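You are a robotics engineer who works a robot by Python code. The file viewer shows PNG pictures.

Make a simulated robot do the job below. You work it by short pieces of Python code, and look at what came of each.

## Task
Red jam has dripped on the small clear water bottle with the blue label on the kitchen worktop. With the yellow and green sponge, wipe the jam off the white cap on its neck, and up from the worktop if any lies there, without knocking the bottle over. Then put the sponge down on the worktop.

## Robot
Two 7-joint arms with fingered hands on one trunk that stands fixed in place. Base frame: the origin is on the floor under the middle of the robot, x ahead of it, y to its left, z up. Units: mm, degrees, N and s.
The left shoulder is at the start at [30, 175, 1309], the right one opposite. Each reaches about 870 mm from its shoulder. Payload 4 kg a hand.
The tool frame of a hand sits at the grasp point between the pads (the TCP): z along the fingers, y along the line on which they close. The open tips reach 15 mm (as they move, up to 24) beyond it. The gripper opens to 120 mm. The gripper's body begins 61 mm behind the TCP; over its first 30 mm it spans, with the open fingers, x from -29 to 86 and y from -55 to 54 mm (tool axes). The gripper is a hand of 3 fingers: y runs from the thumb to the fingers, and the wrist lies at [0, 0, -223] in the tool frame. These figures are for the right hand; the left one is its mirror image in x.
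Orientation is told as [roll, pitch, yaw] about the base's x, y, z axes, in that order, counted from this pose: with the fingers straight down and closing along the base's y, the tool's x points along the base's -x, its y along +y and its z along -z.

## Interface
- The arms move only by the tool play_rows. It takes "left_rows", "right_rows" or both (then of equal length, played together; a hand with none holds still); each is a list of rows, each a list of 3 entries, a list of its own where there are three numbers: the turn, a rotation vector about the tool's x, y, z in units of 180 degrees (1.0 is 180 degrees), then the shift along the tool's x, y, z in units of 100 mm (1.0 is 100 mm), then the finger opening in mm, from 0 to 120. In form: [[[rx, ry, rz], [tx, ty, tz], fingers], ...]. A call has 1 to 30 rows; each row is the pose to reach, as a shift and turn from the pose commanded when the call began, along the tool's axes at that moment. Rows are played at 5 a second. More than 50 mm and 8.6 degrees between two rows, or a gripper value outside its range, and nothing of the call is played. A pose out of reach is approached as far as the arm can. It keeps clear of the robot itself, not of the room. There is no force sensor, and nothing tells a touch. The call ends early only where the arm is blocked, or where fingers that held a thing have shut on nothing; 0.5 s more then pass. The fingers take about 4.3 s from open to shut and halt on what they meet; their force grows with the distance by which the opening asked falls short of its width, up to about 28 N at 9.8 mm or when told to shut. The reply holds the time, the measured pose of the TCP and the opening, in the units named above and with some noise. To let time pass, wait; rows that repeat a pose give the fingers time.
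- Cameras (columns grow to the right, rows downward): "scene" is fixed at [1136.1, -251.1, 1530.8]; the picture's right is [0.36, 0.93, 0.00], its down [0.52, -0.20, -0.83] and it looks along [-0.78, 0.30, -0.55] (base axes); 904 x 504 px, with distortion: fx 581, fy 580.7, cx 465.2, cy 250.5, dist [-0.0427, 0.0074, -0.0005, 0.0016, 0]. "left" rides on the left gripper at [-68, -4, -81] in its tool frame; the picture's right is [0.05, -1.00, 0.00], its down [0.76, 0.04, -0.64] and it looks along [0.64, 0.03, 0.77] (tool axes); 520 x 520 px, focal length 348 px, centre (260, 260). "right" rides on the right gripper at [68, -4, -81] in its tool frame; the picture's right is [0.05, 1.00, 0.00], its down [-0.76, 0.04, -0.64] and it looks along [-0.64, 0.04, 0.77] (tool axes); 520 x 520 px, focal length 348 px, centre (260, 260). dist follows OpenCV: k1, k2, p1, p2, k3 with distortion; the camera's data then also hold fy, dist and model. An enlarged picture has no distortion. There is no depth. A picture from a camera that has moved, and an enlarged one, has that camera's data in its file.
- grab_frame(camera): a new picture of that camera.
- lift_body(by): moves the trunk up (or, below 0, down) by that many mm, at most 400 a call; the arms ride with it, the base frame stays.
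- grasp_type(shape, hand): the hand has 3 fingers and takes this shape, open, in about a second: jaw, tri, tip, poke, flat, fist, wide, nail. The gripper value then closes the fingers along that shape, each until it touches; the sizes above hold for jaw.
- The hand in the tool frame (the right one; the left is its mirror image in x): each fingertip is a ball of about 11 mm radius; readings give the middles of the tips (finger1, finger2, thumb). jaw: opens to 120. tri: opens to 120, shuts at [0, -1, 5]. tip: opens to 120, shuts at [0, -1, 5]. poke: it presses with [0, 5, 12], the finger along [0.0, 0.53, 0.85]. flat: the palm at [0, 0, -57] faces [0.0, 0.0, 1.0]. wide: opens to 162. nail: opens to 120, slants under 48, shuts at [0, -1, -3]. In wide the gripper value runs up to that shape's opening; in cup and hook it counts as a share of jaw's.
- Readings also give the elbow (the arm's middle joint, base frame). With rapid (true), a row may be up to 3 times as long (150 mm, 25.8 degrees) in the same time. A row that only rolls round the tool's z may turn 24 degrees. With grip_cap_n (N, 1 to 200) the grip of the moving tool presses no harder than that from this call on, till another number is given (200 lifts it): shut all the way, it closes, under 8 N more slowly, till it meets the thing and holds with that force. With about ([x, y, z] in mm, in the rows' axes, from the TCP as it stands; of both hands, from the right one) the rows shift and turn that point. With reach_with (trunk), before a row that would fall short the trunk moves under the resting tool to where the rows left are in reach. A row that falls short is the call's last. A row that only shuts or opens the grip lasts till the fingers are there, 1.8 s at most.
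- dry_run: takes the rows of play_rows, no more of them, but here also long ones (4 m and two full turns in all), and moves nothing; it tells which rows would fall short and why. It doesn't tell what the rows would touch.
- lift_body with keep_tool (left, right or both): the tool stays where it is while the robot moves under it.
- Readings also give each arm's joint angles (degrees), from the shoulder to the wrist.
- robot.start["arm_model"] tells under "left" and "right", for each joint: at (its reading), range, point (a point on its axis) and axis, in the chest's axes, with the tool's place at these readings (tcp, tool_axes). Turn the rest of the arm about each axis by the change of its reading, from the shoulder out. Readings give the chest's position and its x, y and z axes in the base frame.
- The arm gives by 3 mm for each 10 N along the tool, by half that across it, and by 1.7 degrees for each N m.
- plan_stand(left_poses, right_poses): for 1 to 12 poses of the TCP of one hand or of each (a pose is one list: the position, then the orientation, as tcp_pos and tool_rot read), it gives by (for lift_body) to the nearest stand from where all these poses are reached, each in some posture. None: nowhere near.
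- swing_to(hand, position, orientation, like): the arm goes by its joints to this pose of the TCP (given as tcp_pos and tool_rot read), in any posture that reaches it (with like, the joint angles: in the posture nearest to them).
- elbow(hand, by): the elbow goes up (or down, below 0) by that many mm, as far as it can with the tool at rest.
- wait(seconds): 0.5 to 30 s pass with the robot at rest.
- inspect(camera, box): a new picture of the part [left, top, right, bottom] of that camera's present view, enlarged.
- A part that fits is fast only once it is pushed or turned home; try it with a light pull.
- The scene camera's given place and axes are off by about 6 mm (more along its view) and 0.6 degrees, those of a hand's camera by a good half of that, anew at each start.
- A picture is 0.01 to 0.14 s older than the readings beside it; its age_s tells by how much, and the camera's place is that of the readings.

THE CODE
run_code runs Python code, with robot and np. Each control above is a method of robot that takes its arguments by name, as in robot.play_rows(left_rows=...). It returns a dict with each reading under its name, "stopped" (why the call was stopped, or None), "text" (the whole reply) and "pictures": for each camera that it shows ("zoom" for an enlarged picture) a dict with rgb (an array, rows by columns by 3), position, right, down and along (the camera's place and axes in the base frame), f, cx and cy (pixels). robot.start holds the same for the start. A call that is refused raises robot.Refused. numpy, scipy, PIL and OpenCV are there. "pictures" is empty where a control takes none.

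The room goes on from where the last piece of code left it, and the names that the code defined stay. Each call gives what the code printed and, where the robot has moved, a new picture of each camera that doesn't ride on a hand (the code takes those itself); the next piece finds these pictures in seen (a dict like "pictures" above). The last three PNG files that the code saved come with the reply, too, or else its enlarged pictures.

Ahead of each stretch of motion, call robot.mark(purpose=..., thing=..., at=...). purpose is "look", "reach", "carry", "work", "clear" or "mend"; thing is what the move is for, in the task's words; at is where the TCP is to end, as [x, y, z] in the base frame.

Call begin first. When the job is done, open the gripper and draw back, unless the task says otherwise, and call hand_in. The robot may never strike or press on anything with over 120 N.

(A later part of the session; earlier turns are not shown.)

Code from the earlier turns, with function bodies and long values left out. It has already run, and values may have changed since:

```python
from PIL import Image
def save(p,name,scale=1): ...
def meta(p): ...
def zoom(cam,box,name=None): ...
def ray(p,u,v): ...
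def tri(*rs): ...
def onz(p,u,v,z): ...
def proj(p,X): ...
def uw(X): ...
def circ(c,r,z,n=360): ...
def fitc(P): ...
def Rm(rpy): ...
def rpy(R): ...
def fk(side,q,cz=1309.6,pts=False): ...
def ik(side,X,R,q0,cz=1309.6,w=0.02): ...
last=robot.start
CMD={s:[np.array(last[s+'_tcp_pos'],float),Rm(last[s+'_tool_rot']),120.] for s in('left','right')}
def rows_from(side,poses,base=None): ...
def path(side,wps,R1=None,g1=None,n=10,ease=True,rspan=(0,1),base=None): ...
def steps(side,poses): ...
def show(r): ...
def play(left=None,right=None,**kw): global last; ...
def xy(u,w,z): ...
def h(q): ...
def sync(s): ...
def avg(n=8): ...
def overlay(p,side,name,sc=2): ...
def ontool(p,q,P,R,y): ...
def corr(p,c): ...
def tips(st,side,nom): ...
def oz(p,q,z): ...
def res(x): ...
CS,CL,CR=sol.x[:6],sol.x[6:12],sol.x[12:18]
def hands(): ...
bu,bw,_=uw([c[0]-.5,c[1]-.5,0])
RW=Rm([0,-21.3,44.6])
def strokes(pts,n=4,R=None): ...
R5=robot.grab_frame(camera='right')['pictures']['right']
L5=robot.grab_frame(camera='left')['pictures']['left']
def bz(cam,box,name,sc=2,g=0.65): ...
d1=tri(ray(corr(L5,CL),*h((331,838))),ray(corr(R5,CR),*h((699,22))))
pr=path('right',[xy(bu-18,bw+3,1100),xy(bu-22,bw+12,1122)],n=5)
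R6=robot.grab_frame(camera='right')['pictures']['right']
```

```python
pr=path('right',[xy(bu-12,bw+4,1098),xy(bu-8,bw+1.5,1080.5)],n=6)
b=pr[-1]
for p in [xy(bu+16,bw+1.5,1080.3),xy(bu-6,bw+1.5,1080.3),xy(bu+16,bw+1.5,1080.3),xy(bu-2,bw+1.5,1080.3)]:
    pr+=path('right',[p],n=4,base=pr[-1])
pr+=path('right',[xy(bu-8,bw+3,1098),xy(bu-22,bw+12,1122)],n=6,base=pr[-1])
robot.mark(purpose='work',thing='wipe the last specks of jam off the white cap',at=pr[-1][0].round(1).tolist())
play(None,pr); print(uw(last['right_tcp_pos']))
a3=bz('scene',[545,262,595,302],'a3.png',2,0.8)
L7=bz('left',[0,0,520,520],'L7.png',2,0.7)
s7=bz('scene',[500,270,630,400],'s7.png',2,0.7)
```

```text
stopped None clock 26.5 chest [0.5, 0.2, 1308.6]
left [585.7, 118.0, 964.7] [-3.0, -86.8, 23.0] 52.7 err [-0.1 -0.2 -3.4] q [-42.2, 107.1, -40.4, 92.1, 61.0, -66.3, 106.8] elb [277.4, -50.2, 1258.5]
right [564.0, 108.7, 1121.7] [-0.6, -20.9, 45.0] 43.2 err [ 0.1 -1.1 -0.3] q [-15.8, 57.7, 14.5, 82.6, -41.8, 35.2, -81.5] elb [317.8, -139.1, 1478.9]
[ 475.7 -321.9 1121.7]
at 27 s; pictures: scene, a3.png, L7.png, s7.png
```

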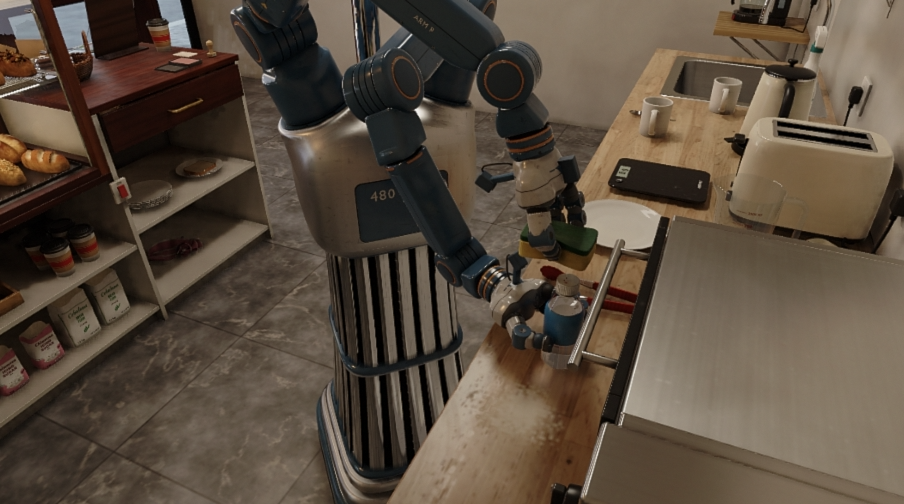

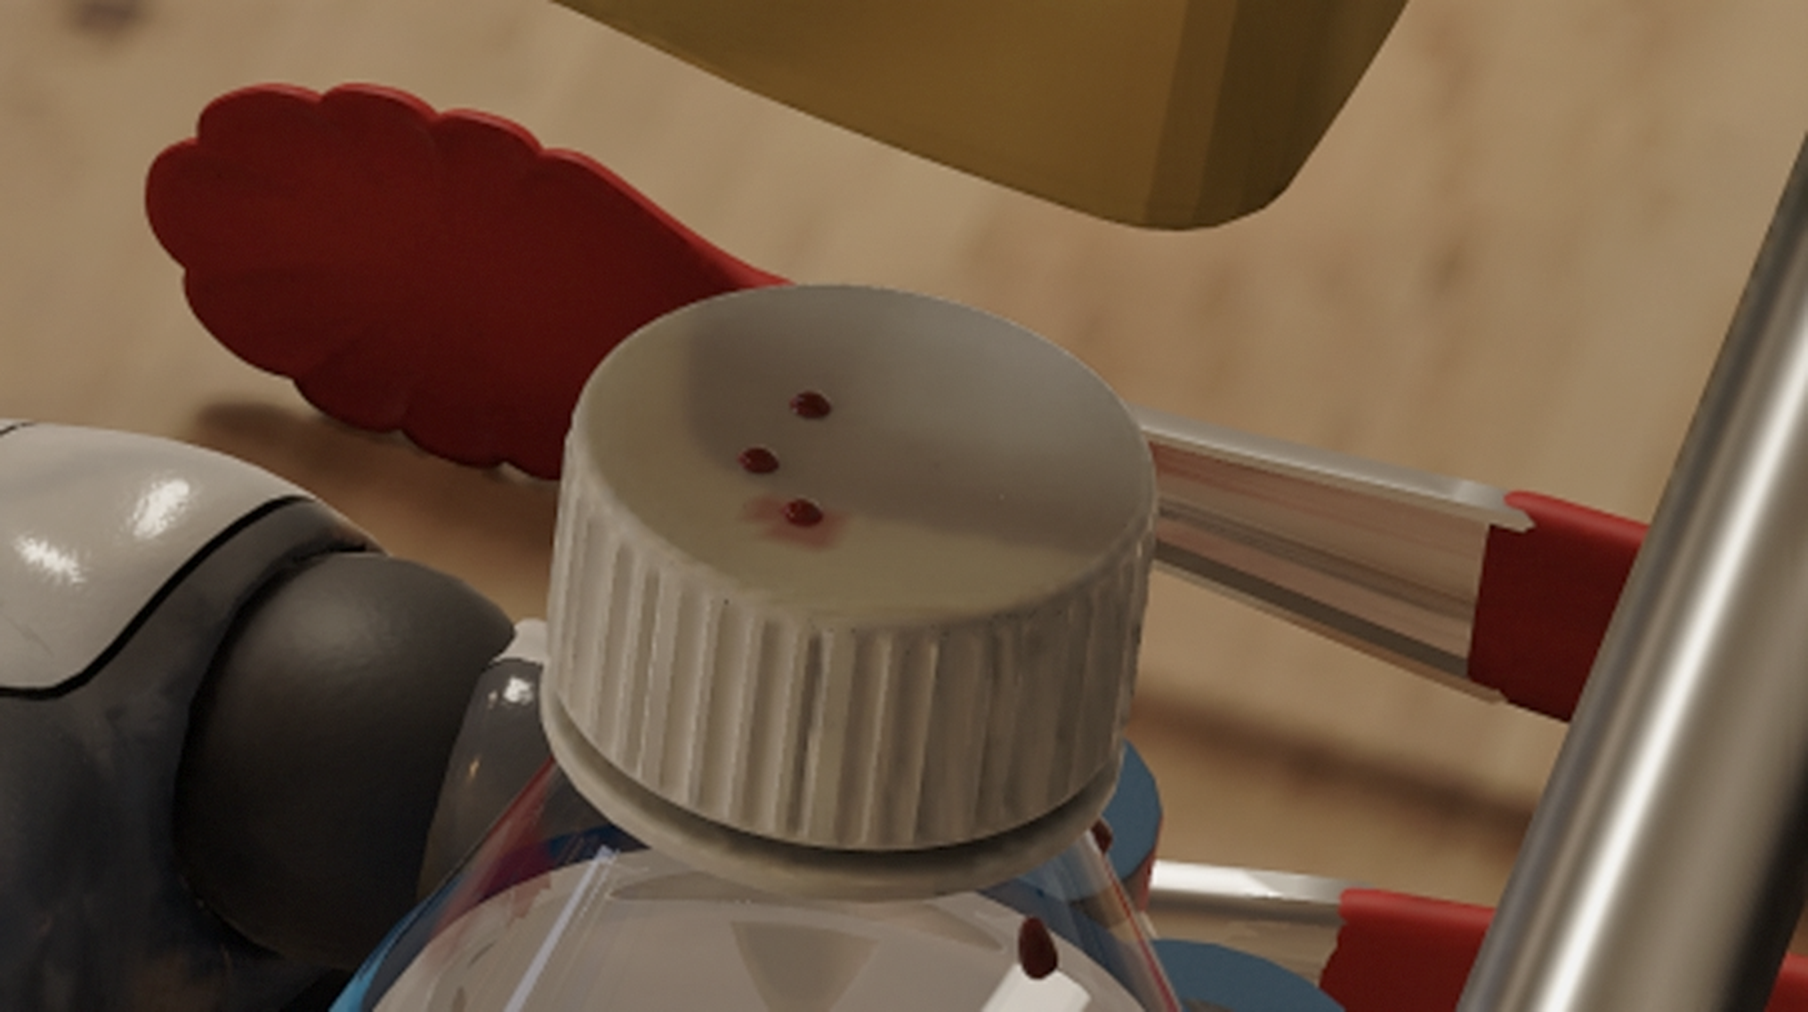

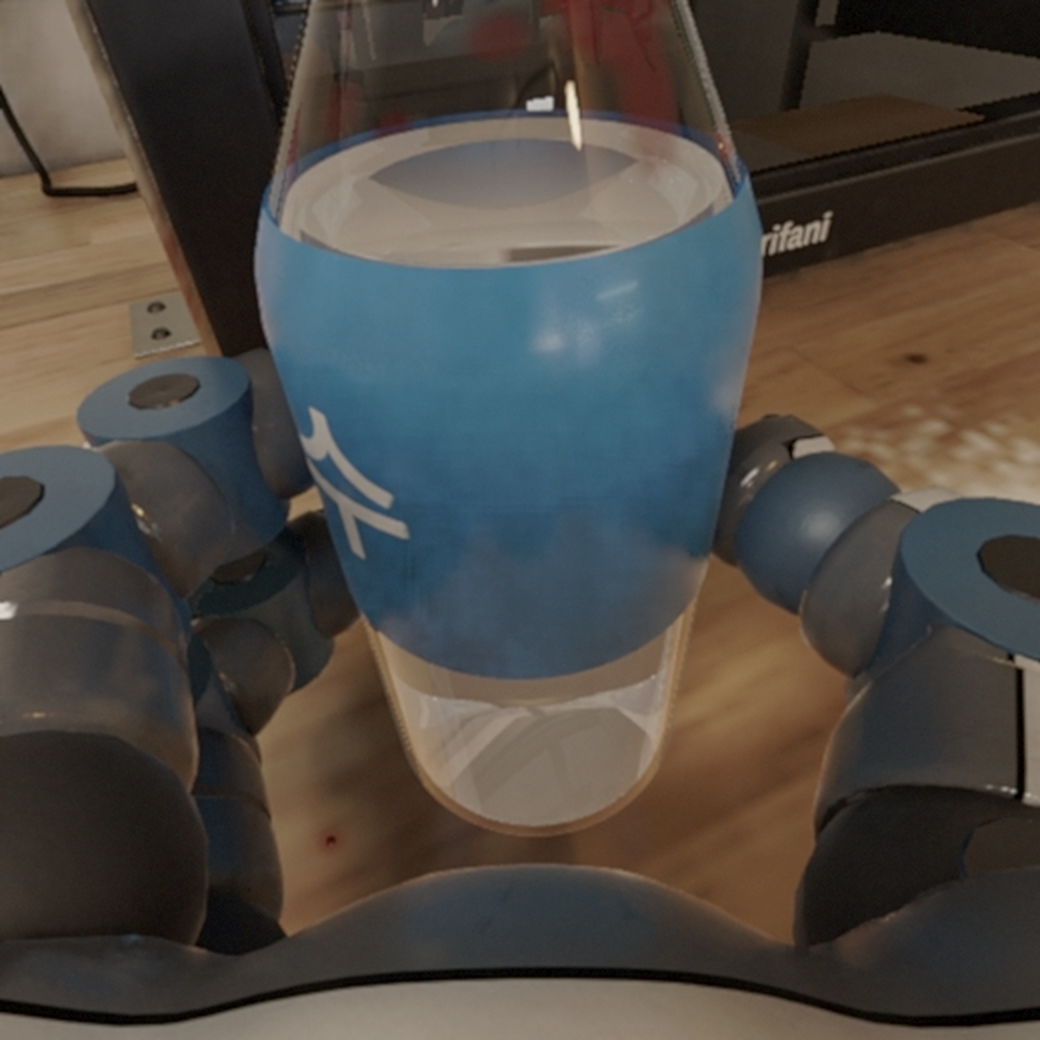

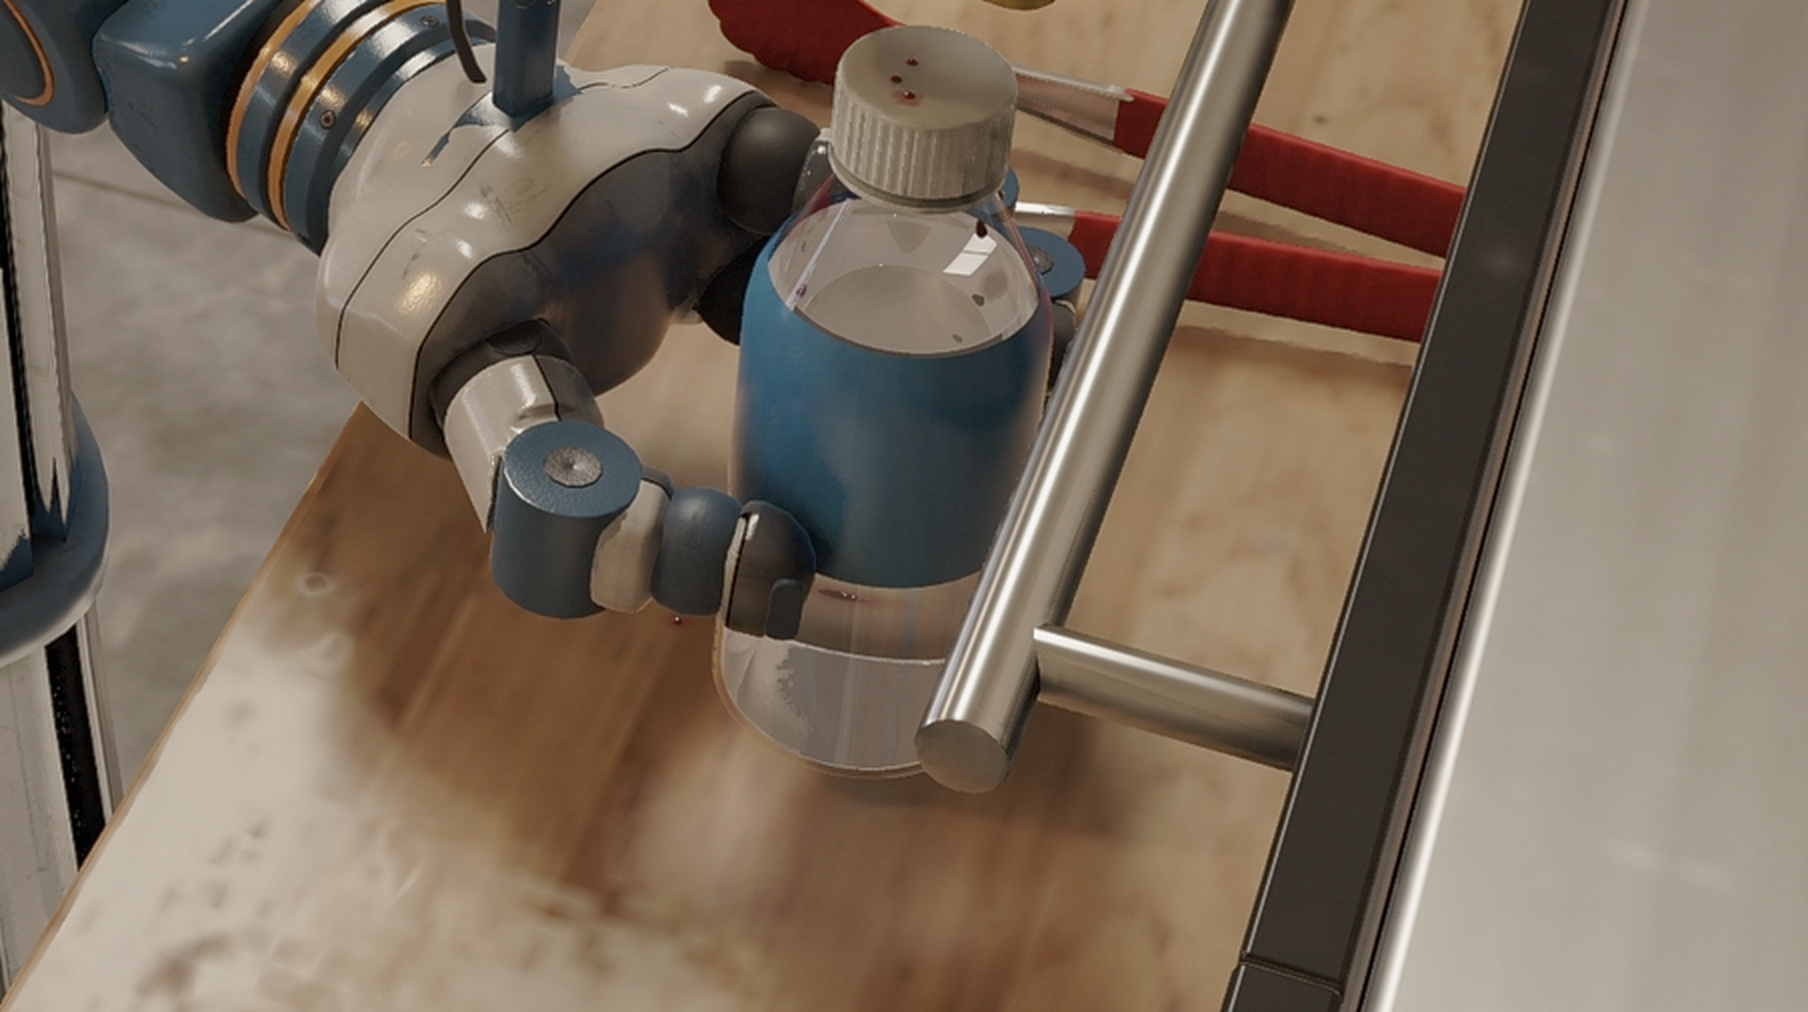

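```python
ac=corr(a3,CS)
print('specks',[uw(oz(ac,h(q),1061))-[bu,bw,0] for q in [(810,405),(758,461),(802,512)]])
D2=oz(corr(s7,CS),h((678,620)),912.5); D1=oz(corr(L5,CL),h((331,838)),912.5); print('drops',D1,uw(D1)-[bu,bw,0],D2,uw(D2)-[bu,bw,0])
RW2=Rm([0,-17.5,44.6])
pr=path('right',[xy(bu-30,bw+2,1100),xy(bu-33,bw-3,1081.5)],RW2,n=6)
for p in [xy(bu-22,bw-3,1081),xy(bu-32,bw-3,1081),xy(bu-24,bw-3,1081)]:
    pr+=path('right',[p],n=3,base=pr[-1])
pr+=path('right',[xy(bu-24,bw,1098),xy(bu-28,bw+12,1122)],n=6,base=pr[-1])
d=robot.dry_run(right_rows=rows_from('right',pr)); print(d['text'])
if 'every row' in d['text']:
    robot.mark(purpose='work',thing='wipe the last specks of jam off the white cap with the clean end of the sponge',at=pr[-1][0].round(1).tolist())
    play(None,pr); print(uw(last['right_tcp_pos']))
    a3=bz('scene',[545,262,595,302],'a3.png',2,0.8)
    L7=bz('left',[0,0,520,520],'L7.png',2,0.7)
    s7=bz('scene',[500,270,630,400],'s7.png',2,0.7)
```

```text
specks [array([  -4.4,    1.4, 1061. ]), array([  -5.6,   -4.7, 1061. ]), array([  -2.2,   -8.3, 1061. ])]
drops [550.1 143.7 912.5] [ -7.8  45.8 912.5] [558.4  91.9 912.5] [-38.6   3.2 912.5]
every row is in reach
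right fingertips at the last pose, as now bent (base frame): [[527.0, 119.0, 1113.0], [548.0, 139.0, 1121.0], [585.0, 80.0, 1118.0]]
stopped None clock 31.6 chest [0.6, 0.1, 1308.6]
left [585.7, 117.9, 964.7] [-3.0, -86.9, 22.7] 52.7 err [-0.1 -0.3 -3.4] q [-42.2, 107.1, -40.4, 92.1, 61.0, -66.3, 106.8] elb [273.3, -46.8, 1258.2]
right [559.9, 104.3, 1121.3] [0.0, -17.2, 44.8] 42.8 err [ 0.2 -1.3 -0.7] q [-15.8, 58.6, 15.4, 80.3, -40.3, 40.7, -83.1] elb [317.9, -139.9, 1474.2]
[ 469.7 -322.2 1121.3]
at 32 s; pictures: scene, a3.png, L7.png, s7.png
```

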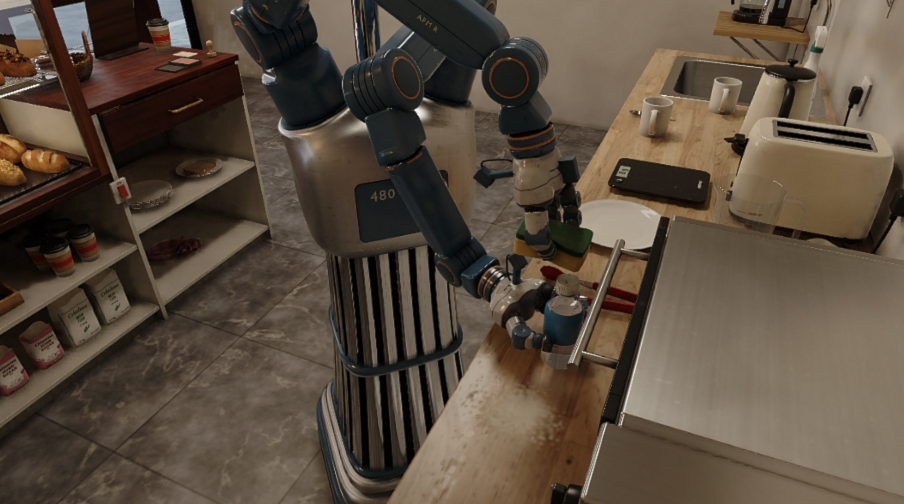

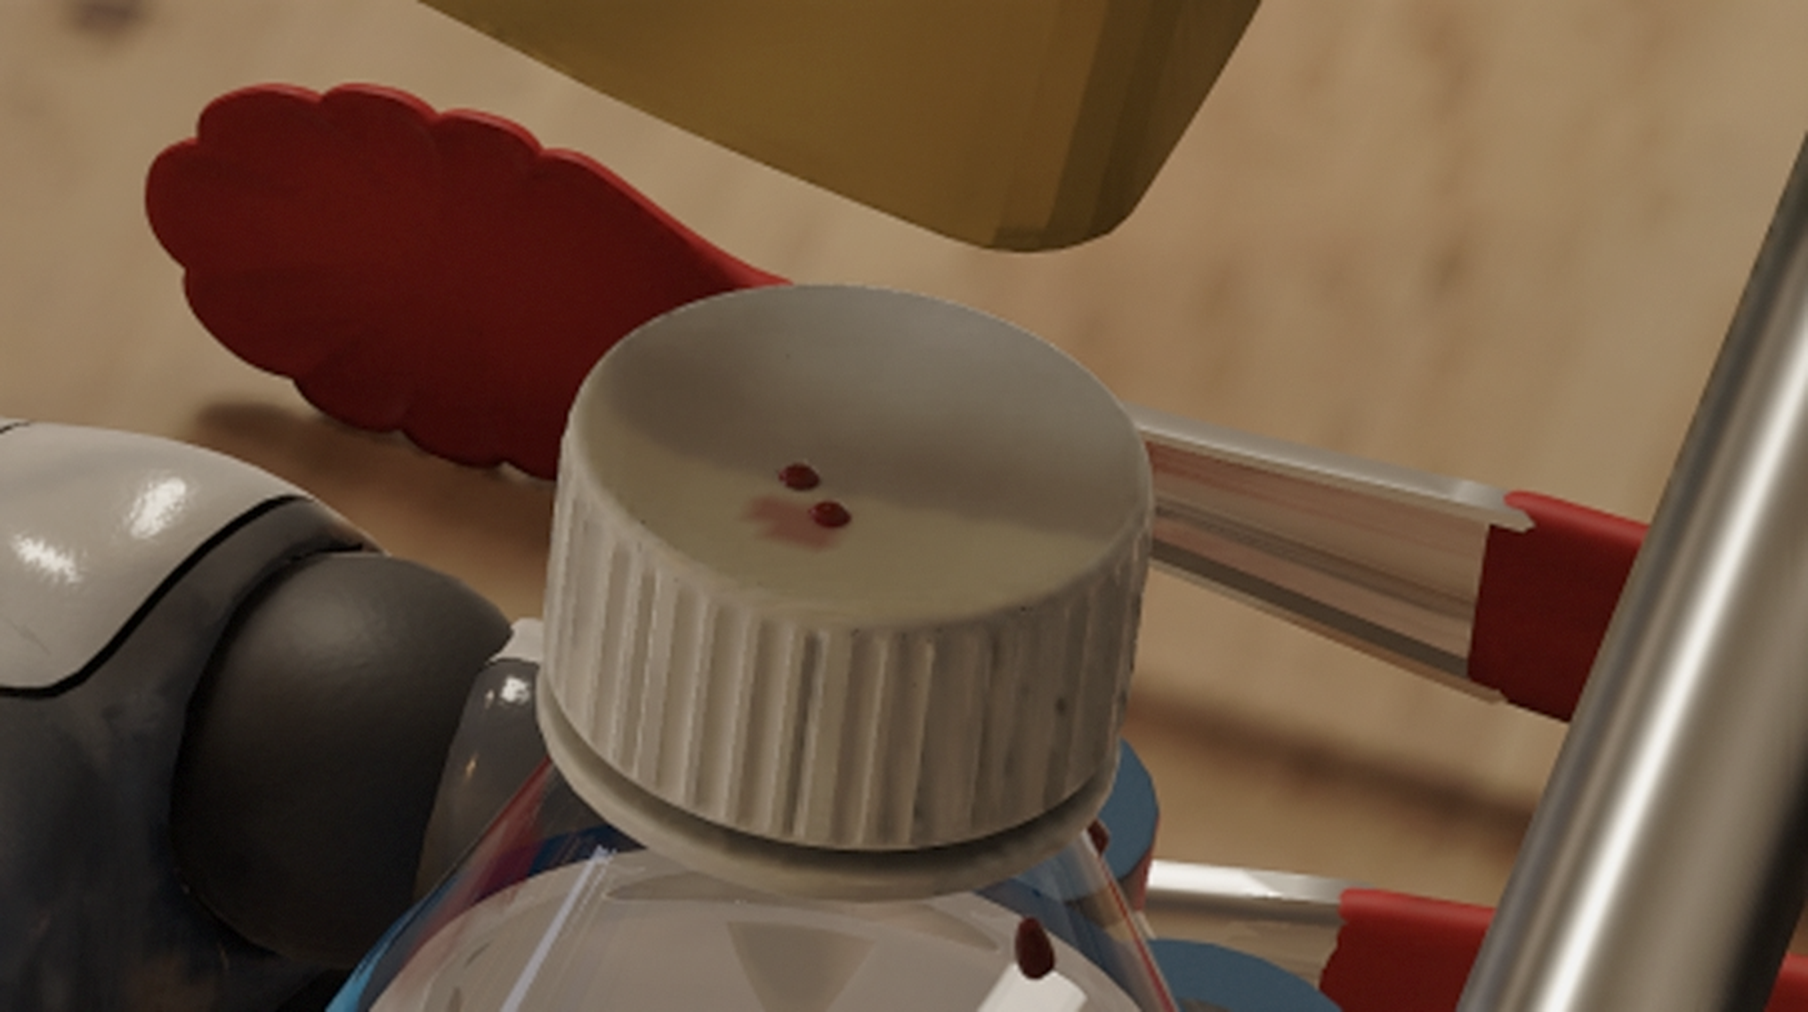

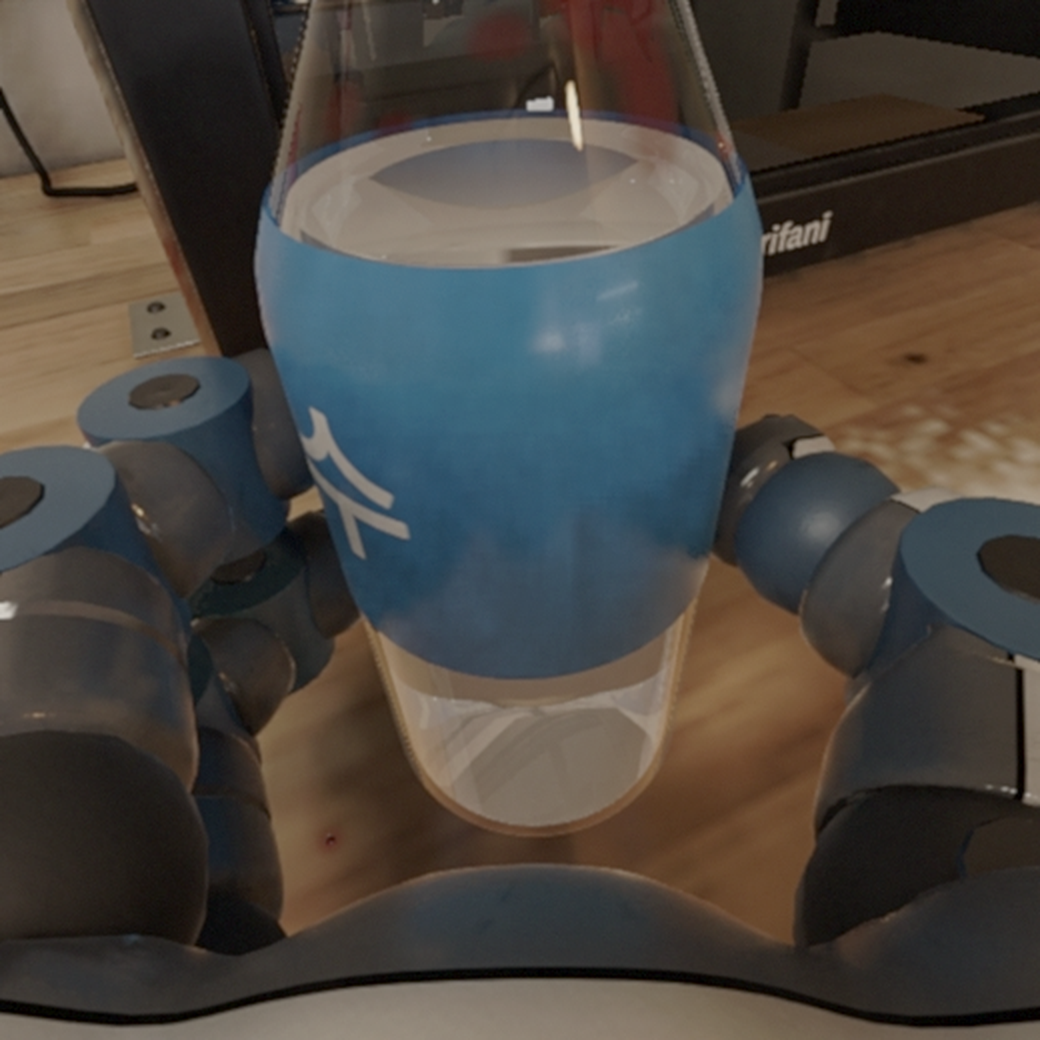

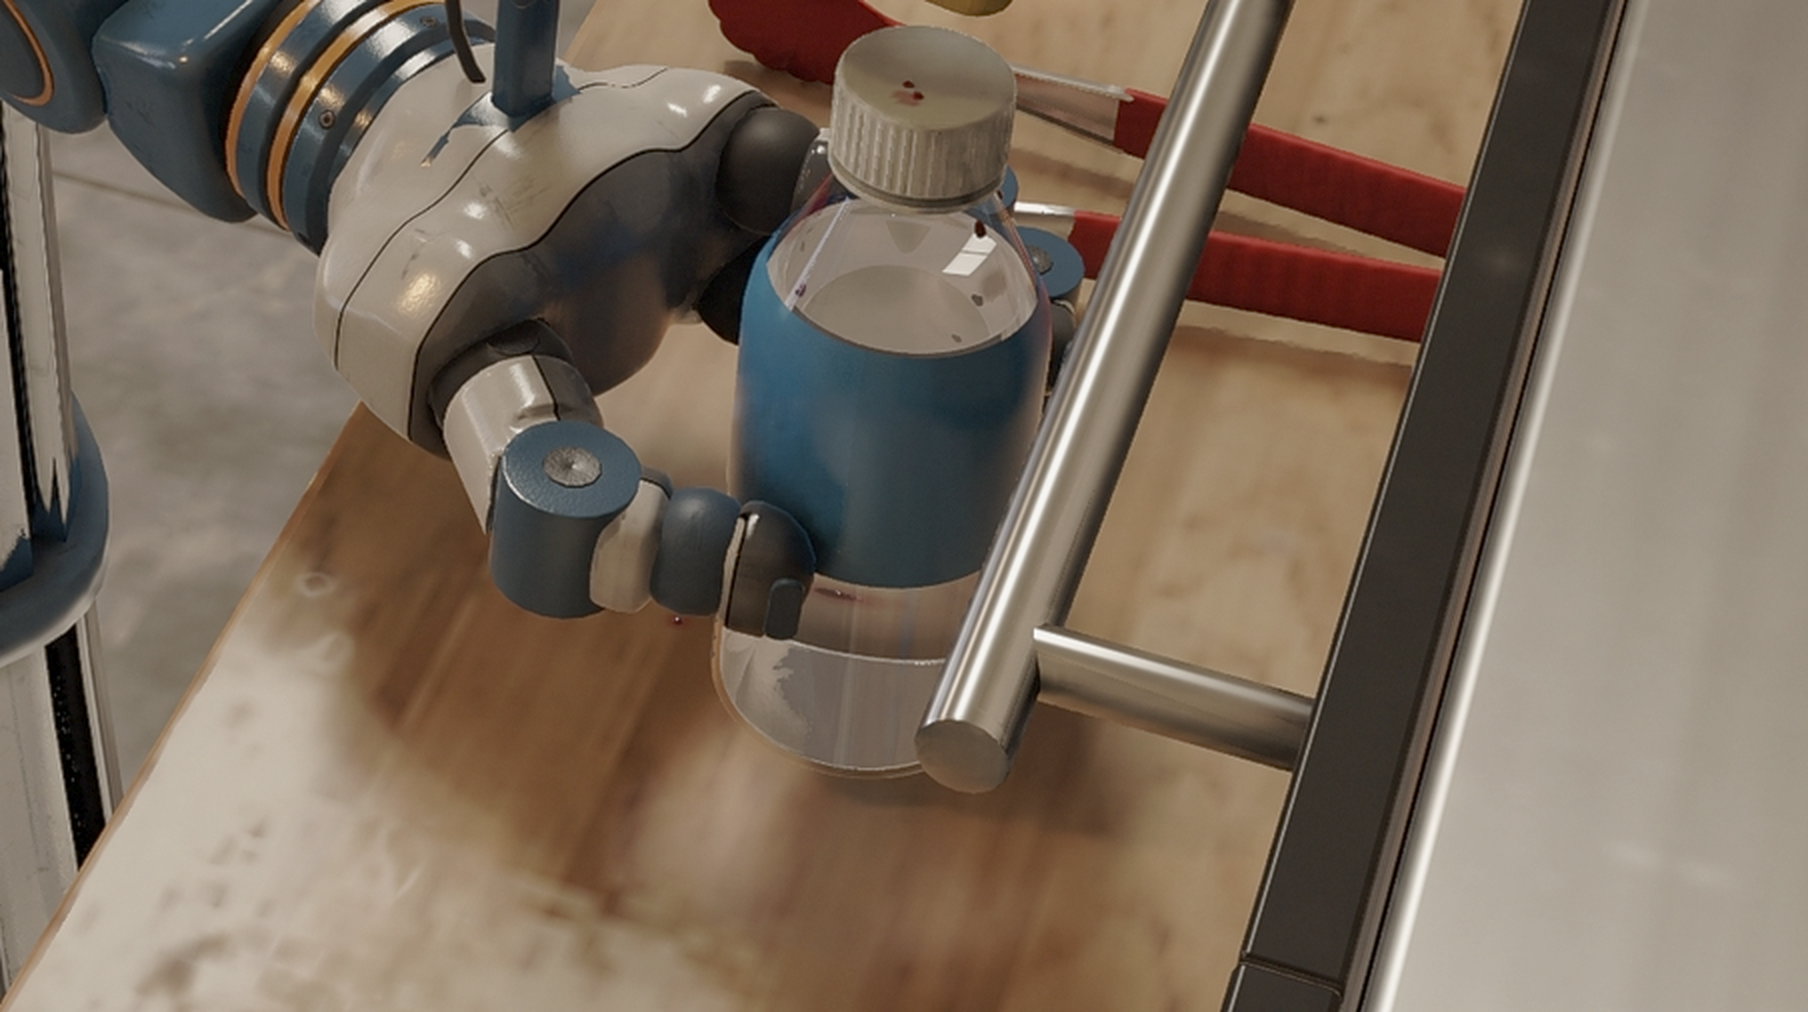

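```python
RW3=Rm([0,-9.5,44.6])
Rfree=robot.grab_frame(camera='right')['pictures']['right']
pr=path('right',[xy(bu-31,bw+2,1102),xy(bu-33,bw-5,1085)],RW3,n=6)
c0=np.array([bu-36,bw-5])
for a in np.linspace(0,2*np.pi,9)[1:]:
    pr.append((xy(c0[0]+3*np.cos(a),c0[1]+9*np.sin(a),1084.7),RW3,50))
d=robot.dry_run(right_rows=rows_from('right',pr)); print(d['text'])
if 'every row' in d['text']:
    robot.mark(purpose='work',thing='wipe the last specks of jam off the white cap with the clean end of the sponge',at=pr[-1][0].round(1).tolist())
    play(None,pr); print(uw(last['right_tcp_pos']))
    s6=bz('scene',[510,235,620,325],'s6.png',2,0.8)
    R8=robot.grab_frame(camera='right')['pictures']['right']; save(R8,'R8.png',2)
```

```text
every row is in reach
right fingertips at the last pose, as now bent (base frame): [[534.0, 103.0, 1077.0], [556.0, 123.0, 1081.0], [594.0, 64.0, 1081.0]]
stopped None clock 34.9 chest [0.5, 0.2, 1308.6]
left [585.6, 117.9, 964.7] [-3.1, -86.7, 23.0] 52.7 err [-0.2 -0.3 -3.4] q [-42.2, 107.1, -40.4, 92.1, 61.0, -66.3, 106.8] elb [273.3, -46.8, 1258.2]
right [567.3, 88.5, 1085.7] [-0.6, -9.3, 44.7] 43.0 err [-0.9 -1.5  1. ] q [-15.4, 65.7, 14.7, 70.7, -39.0, 49.8, -87.4] elb [335.4, -124.4, 1435.7]
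[ 463.7 -338.6 1085.7]
at 35 s; pictures: scene, s6.png, R8.png
```

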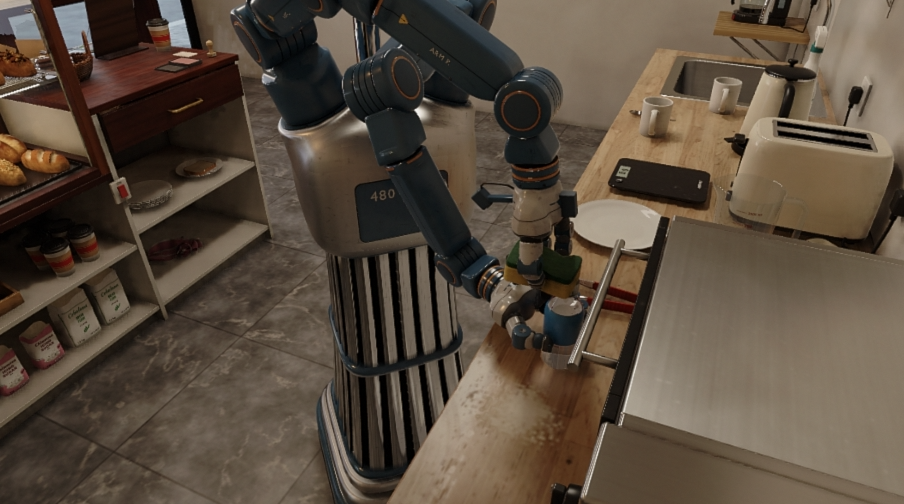

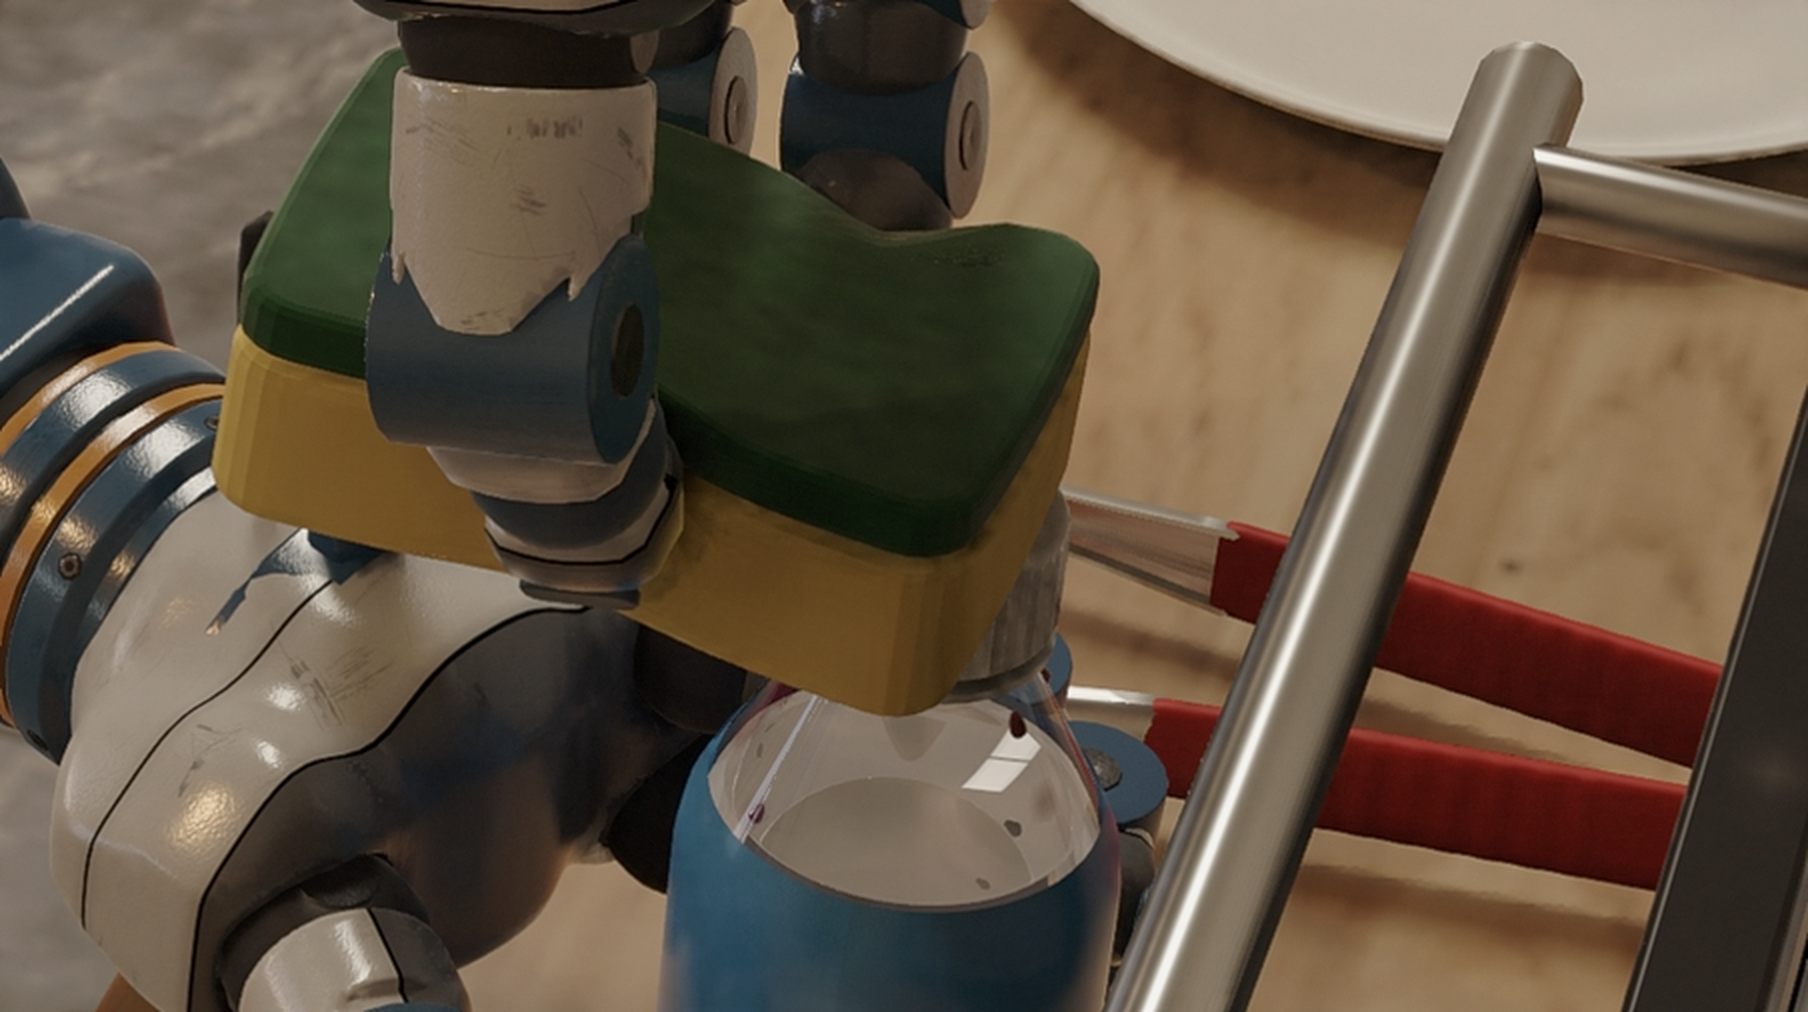

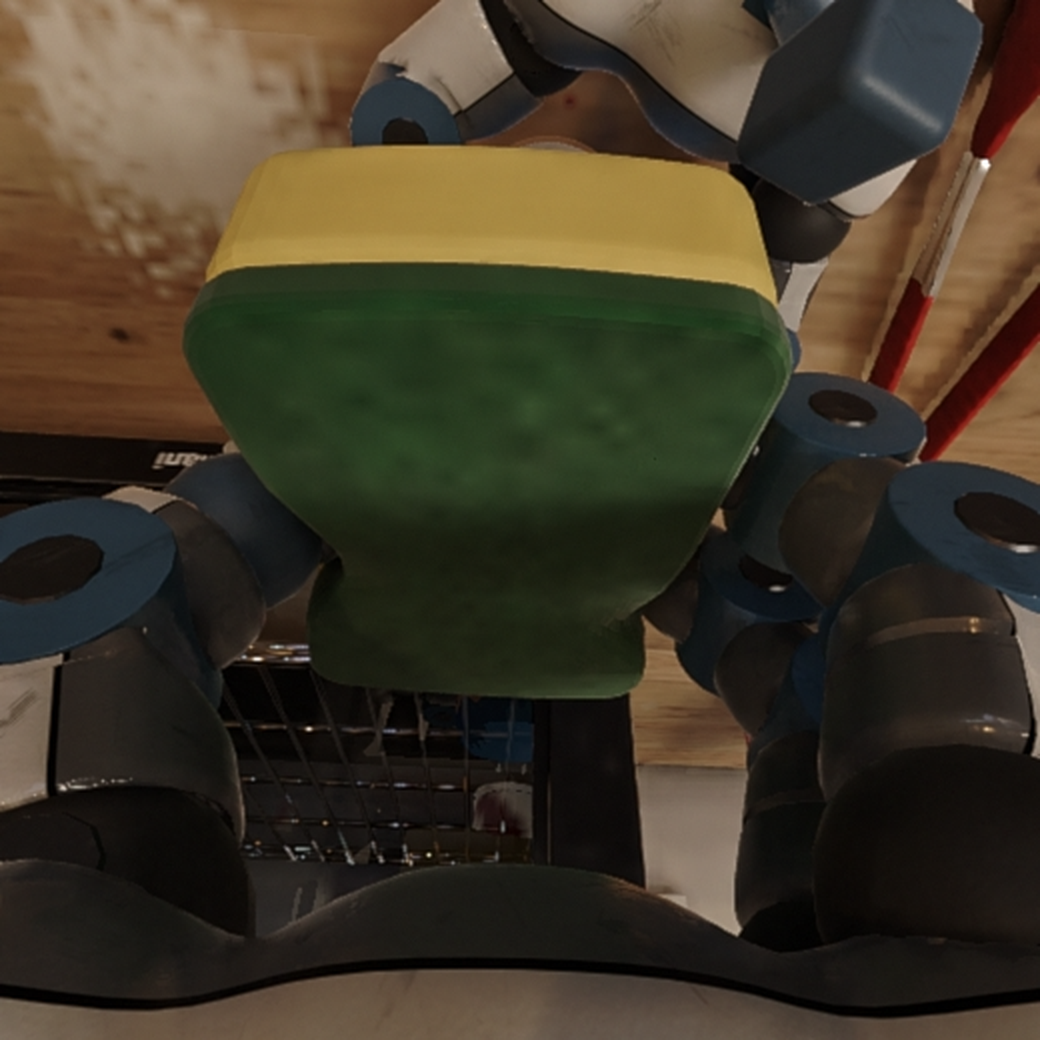

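```python
m1=bz('right',[200,345,290,435],'m1.png',2,0.5)
m2=bz('right',[240,10,330,100],'m2.png',2,0.6)
```

```text
at 35 s; pictures: m1.png, m2.png
```

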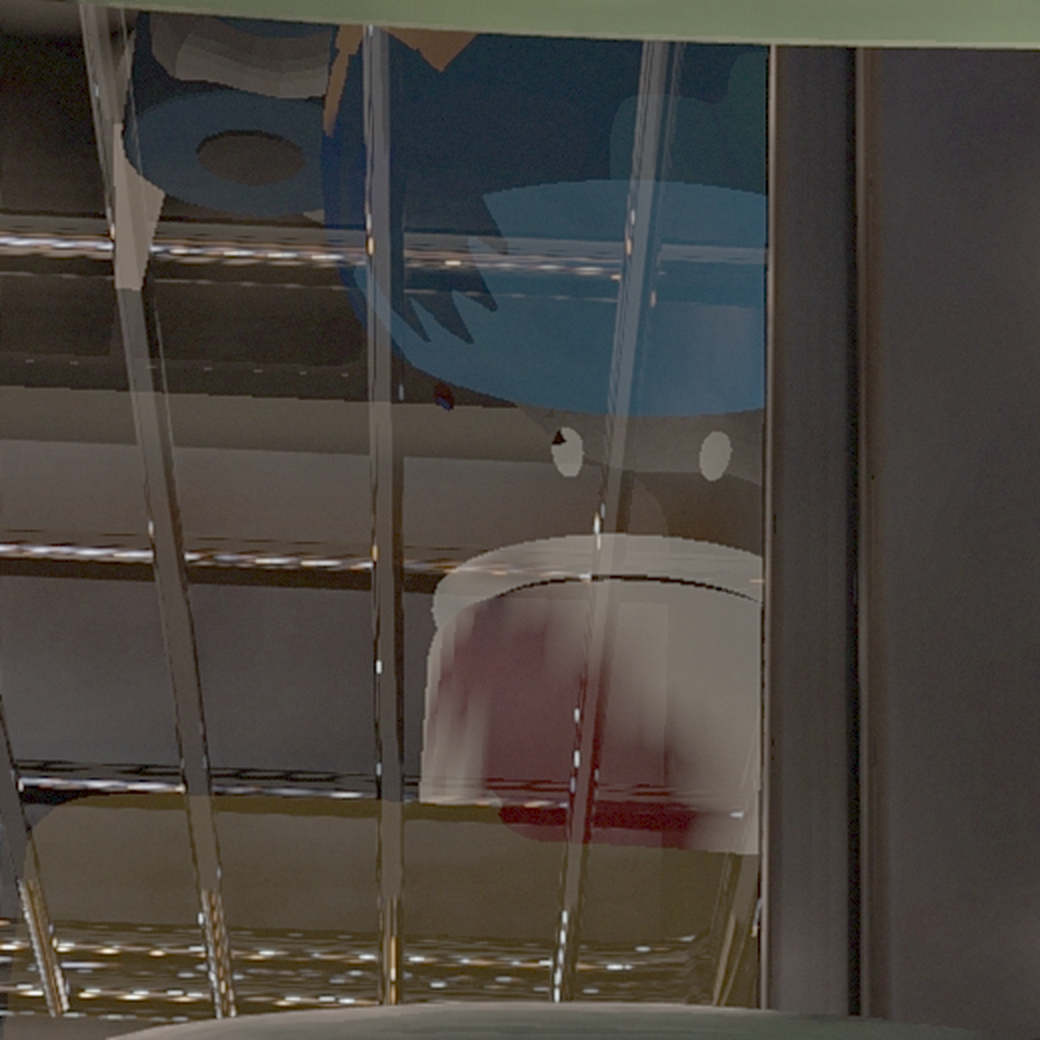

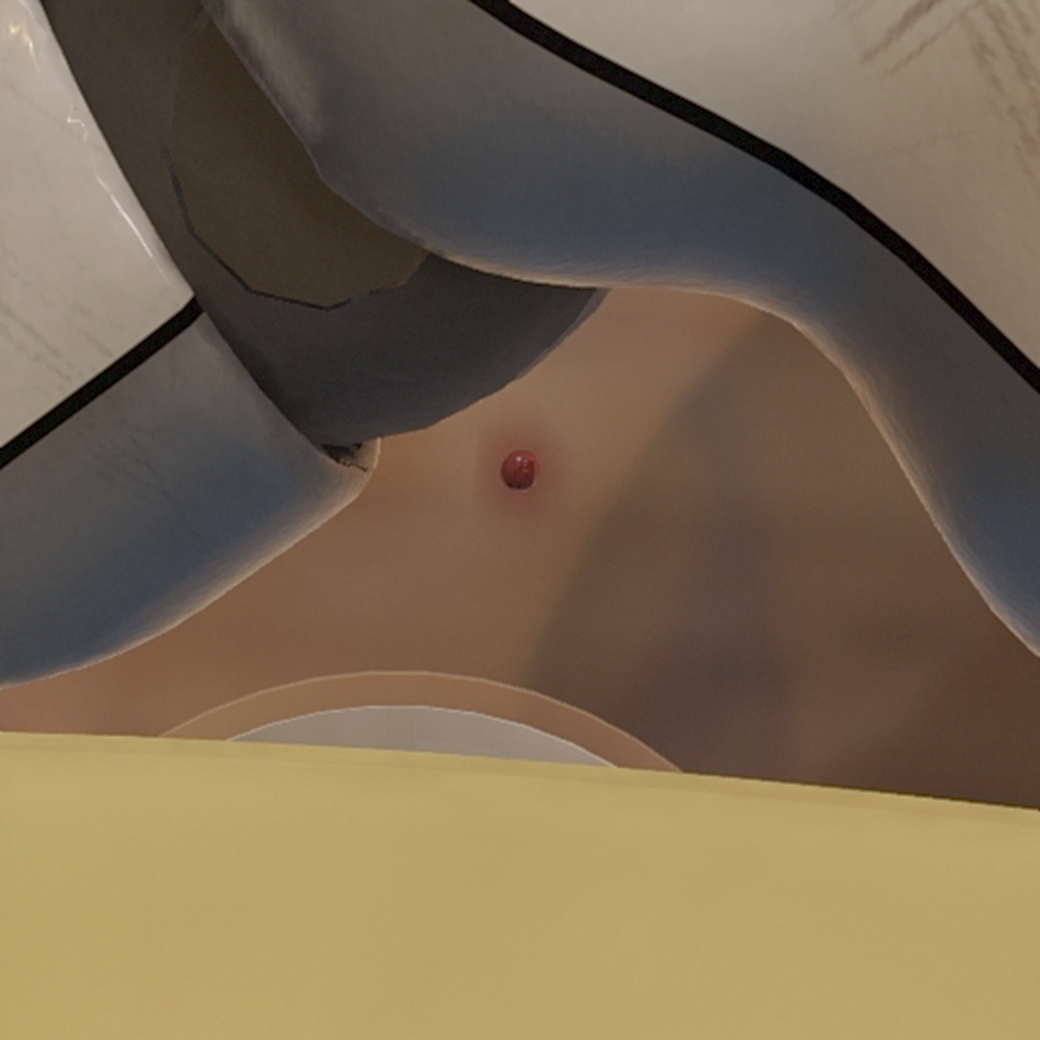

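```python
print('D2',tri(ray(corr(m2,CR),*h((518,470))),ray(corr(s7,CS),*h((678,620)))))
pr=[]
c0=np.array([bu-37,bw-5])
for a in np.linspace(0,2*np.pi,8)[1:]:
    pr.append((xy(c0[0]+4*np.cos(a)-3*a/6.28,c0[1]+9*np.sin(a),1084.7),RW3,50))
pr+=path('right',[xy(bu-48,bw-5,1085)],n=3,base=pr[-1])
pr+=path('right',[xy(bu-47,bw-3,1104),xy(bu-30,bw+6,1124)],RW,n=6,base=pr[-1],rspan=(0.3,1))
robot.mark(purpose='work',thing='wipe the last specks of jam off the top of the white cap',at=pr[-1][0].round(1).tolist())
play(None,pr); print(uw(last['right_tcp_pos']))
a3=bz('scene',[545,262,595,302],'a3.png',2,0.8)
R9=bz('right',[0,0,520,520],'R9.png',2,0.7)
s7=bz('scene',[500,270,630,400],'s7.png',2,0.7)
```

```text
D2 (array([557.8,  93.2, 912. ]), [0.9, 0.9])
stopped None clock 39.0 chest [0.6, 0.2, 1308.6]
left [585.7, 117.9, 964.7] [-3.0, -86.8, 22.9] 52.7 err [-0.1 -0.3 -3.4] q [-42.2, 107.1, -40.4, 92.1, 61.0, -66.3, 106.8] elb [273.3, -46.8, 1258.2]
right [562.7, 99.2, 1124.0] [-0.3, -21.1, 44.6] 43.1 err [ 0.2 -0.7  0. ] q [-14.9, 56.5, 14.4, 84.3, -41.7, 34.6, -81.8] elb [314.0, -146.0, 1483.9]
[ 468.  -327.7 1124. ]
at 39 s; pictures: scene, a3.png, R9.png, s7.png
```

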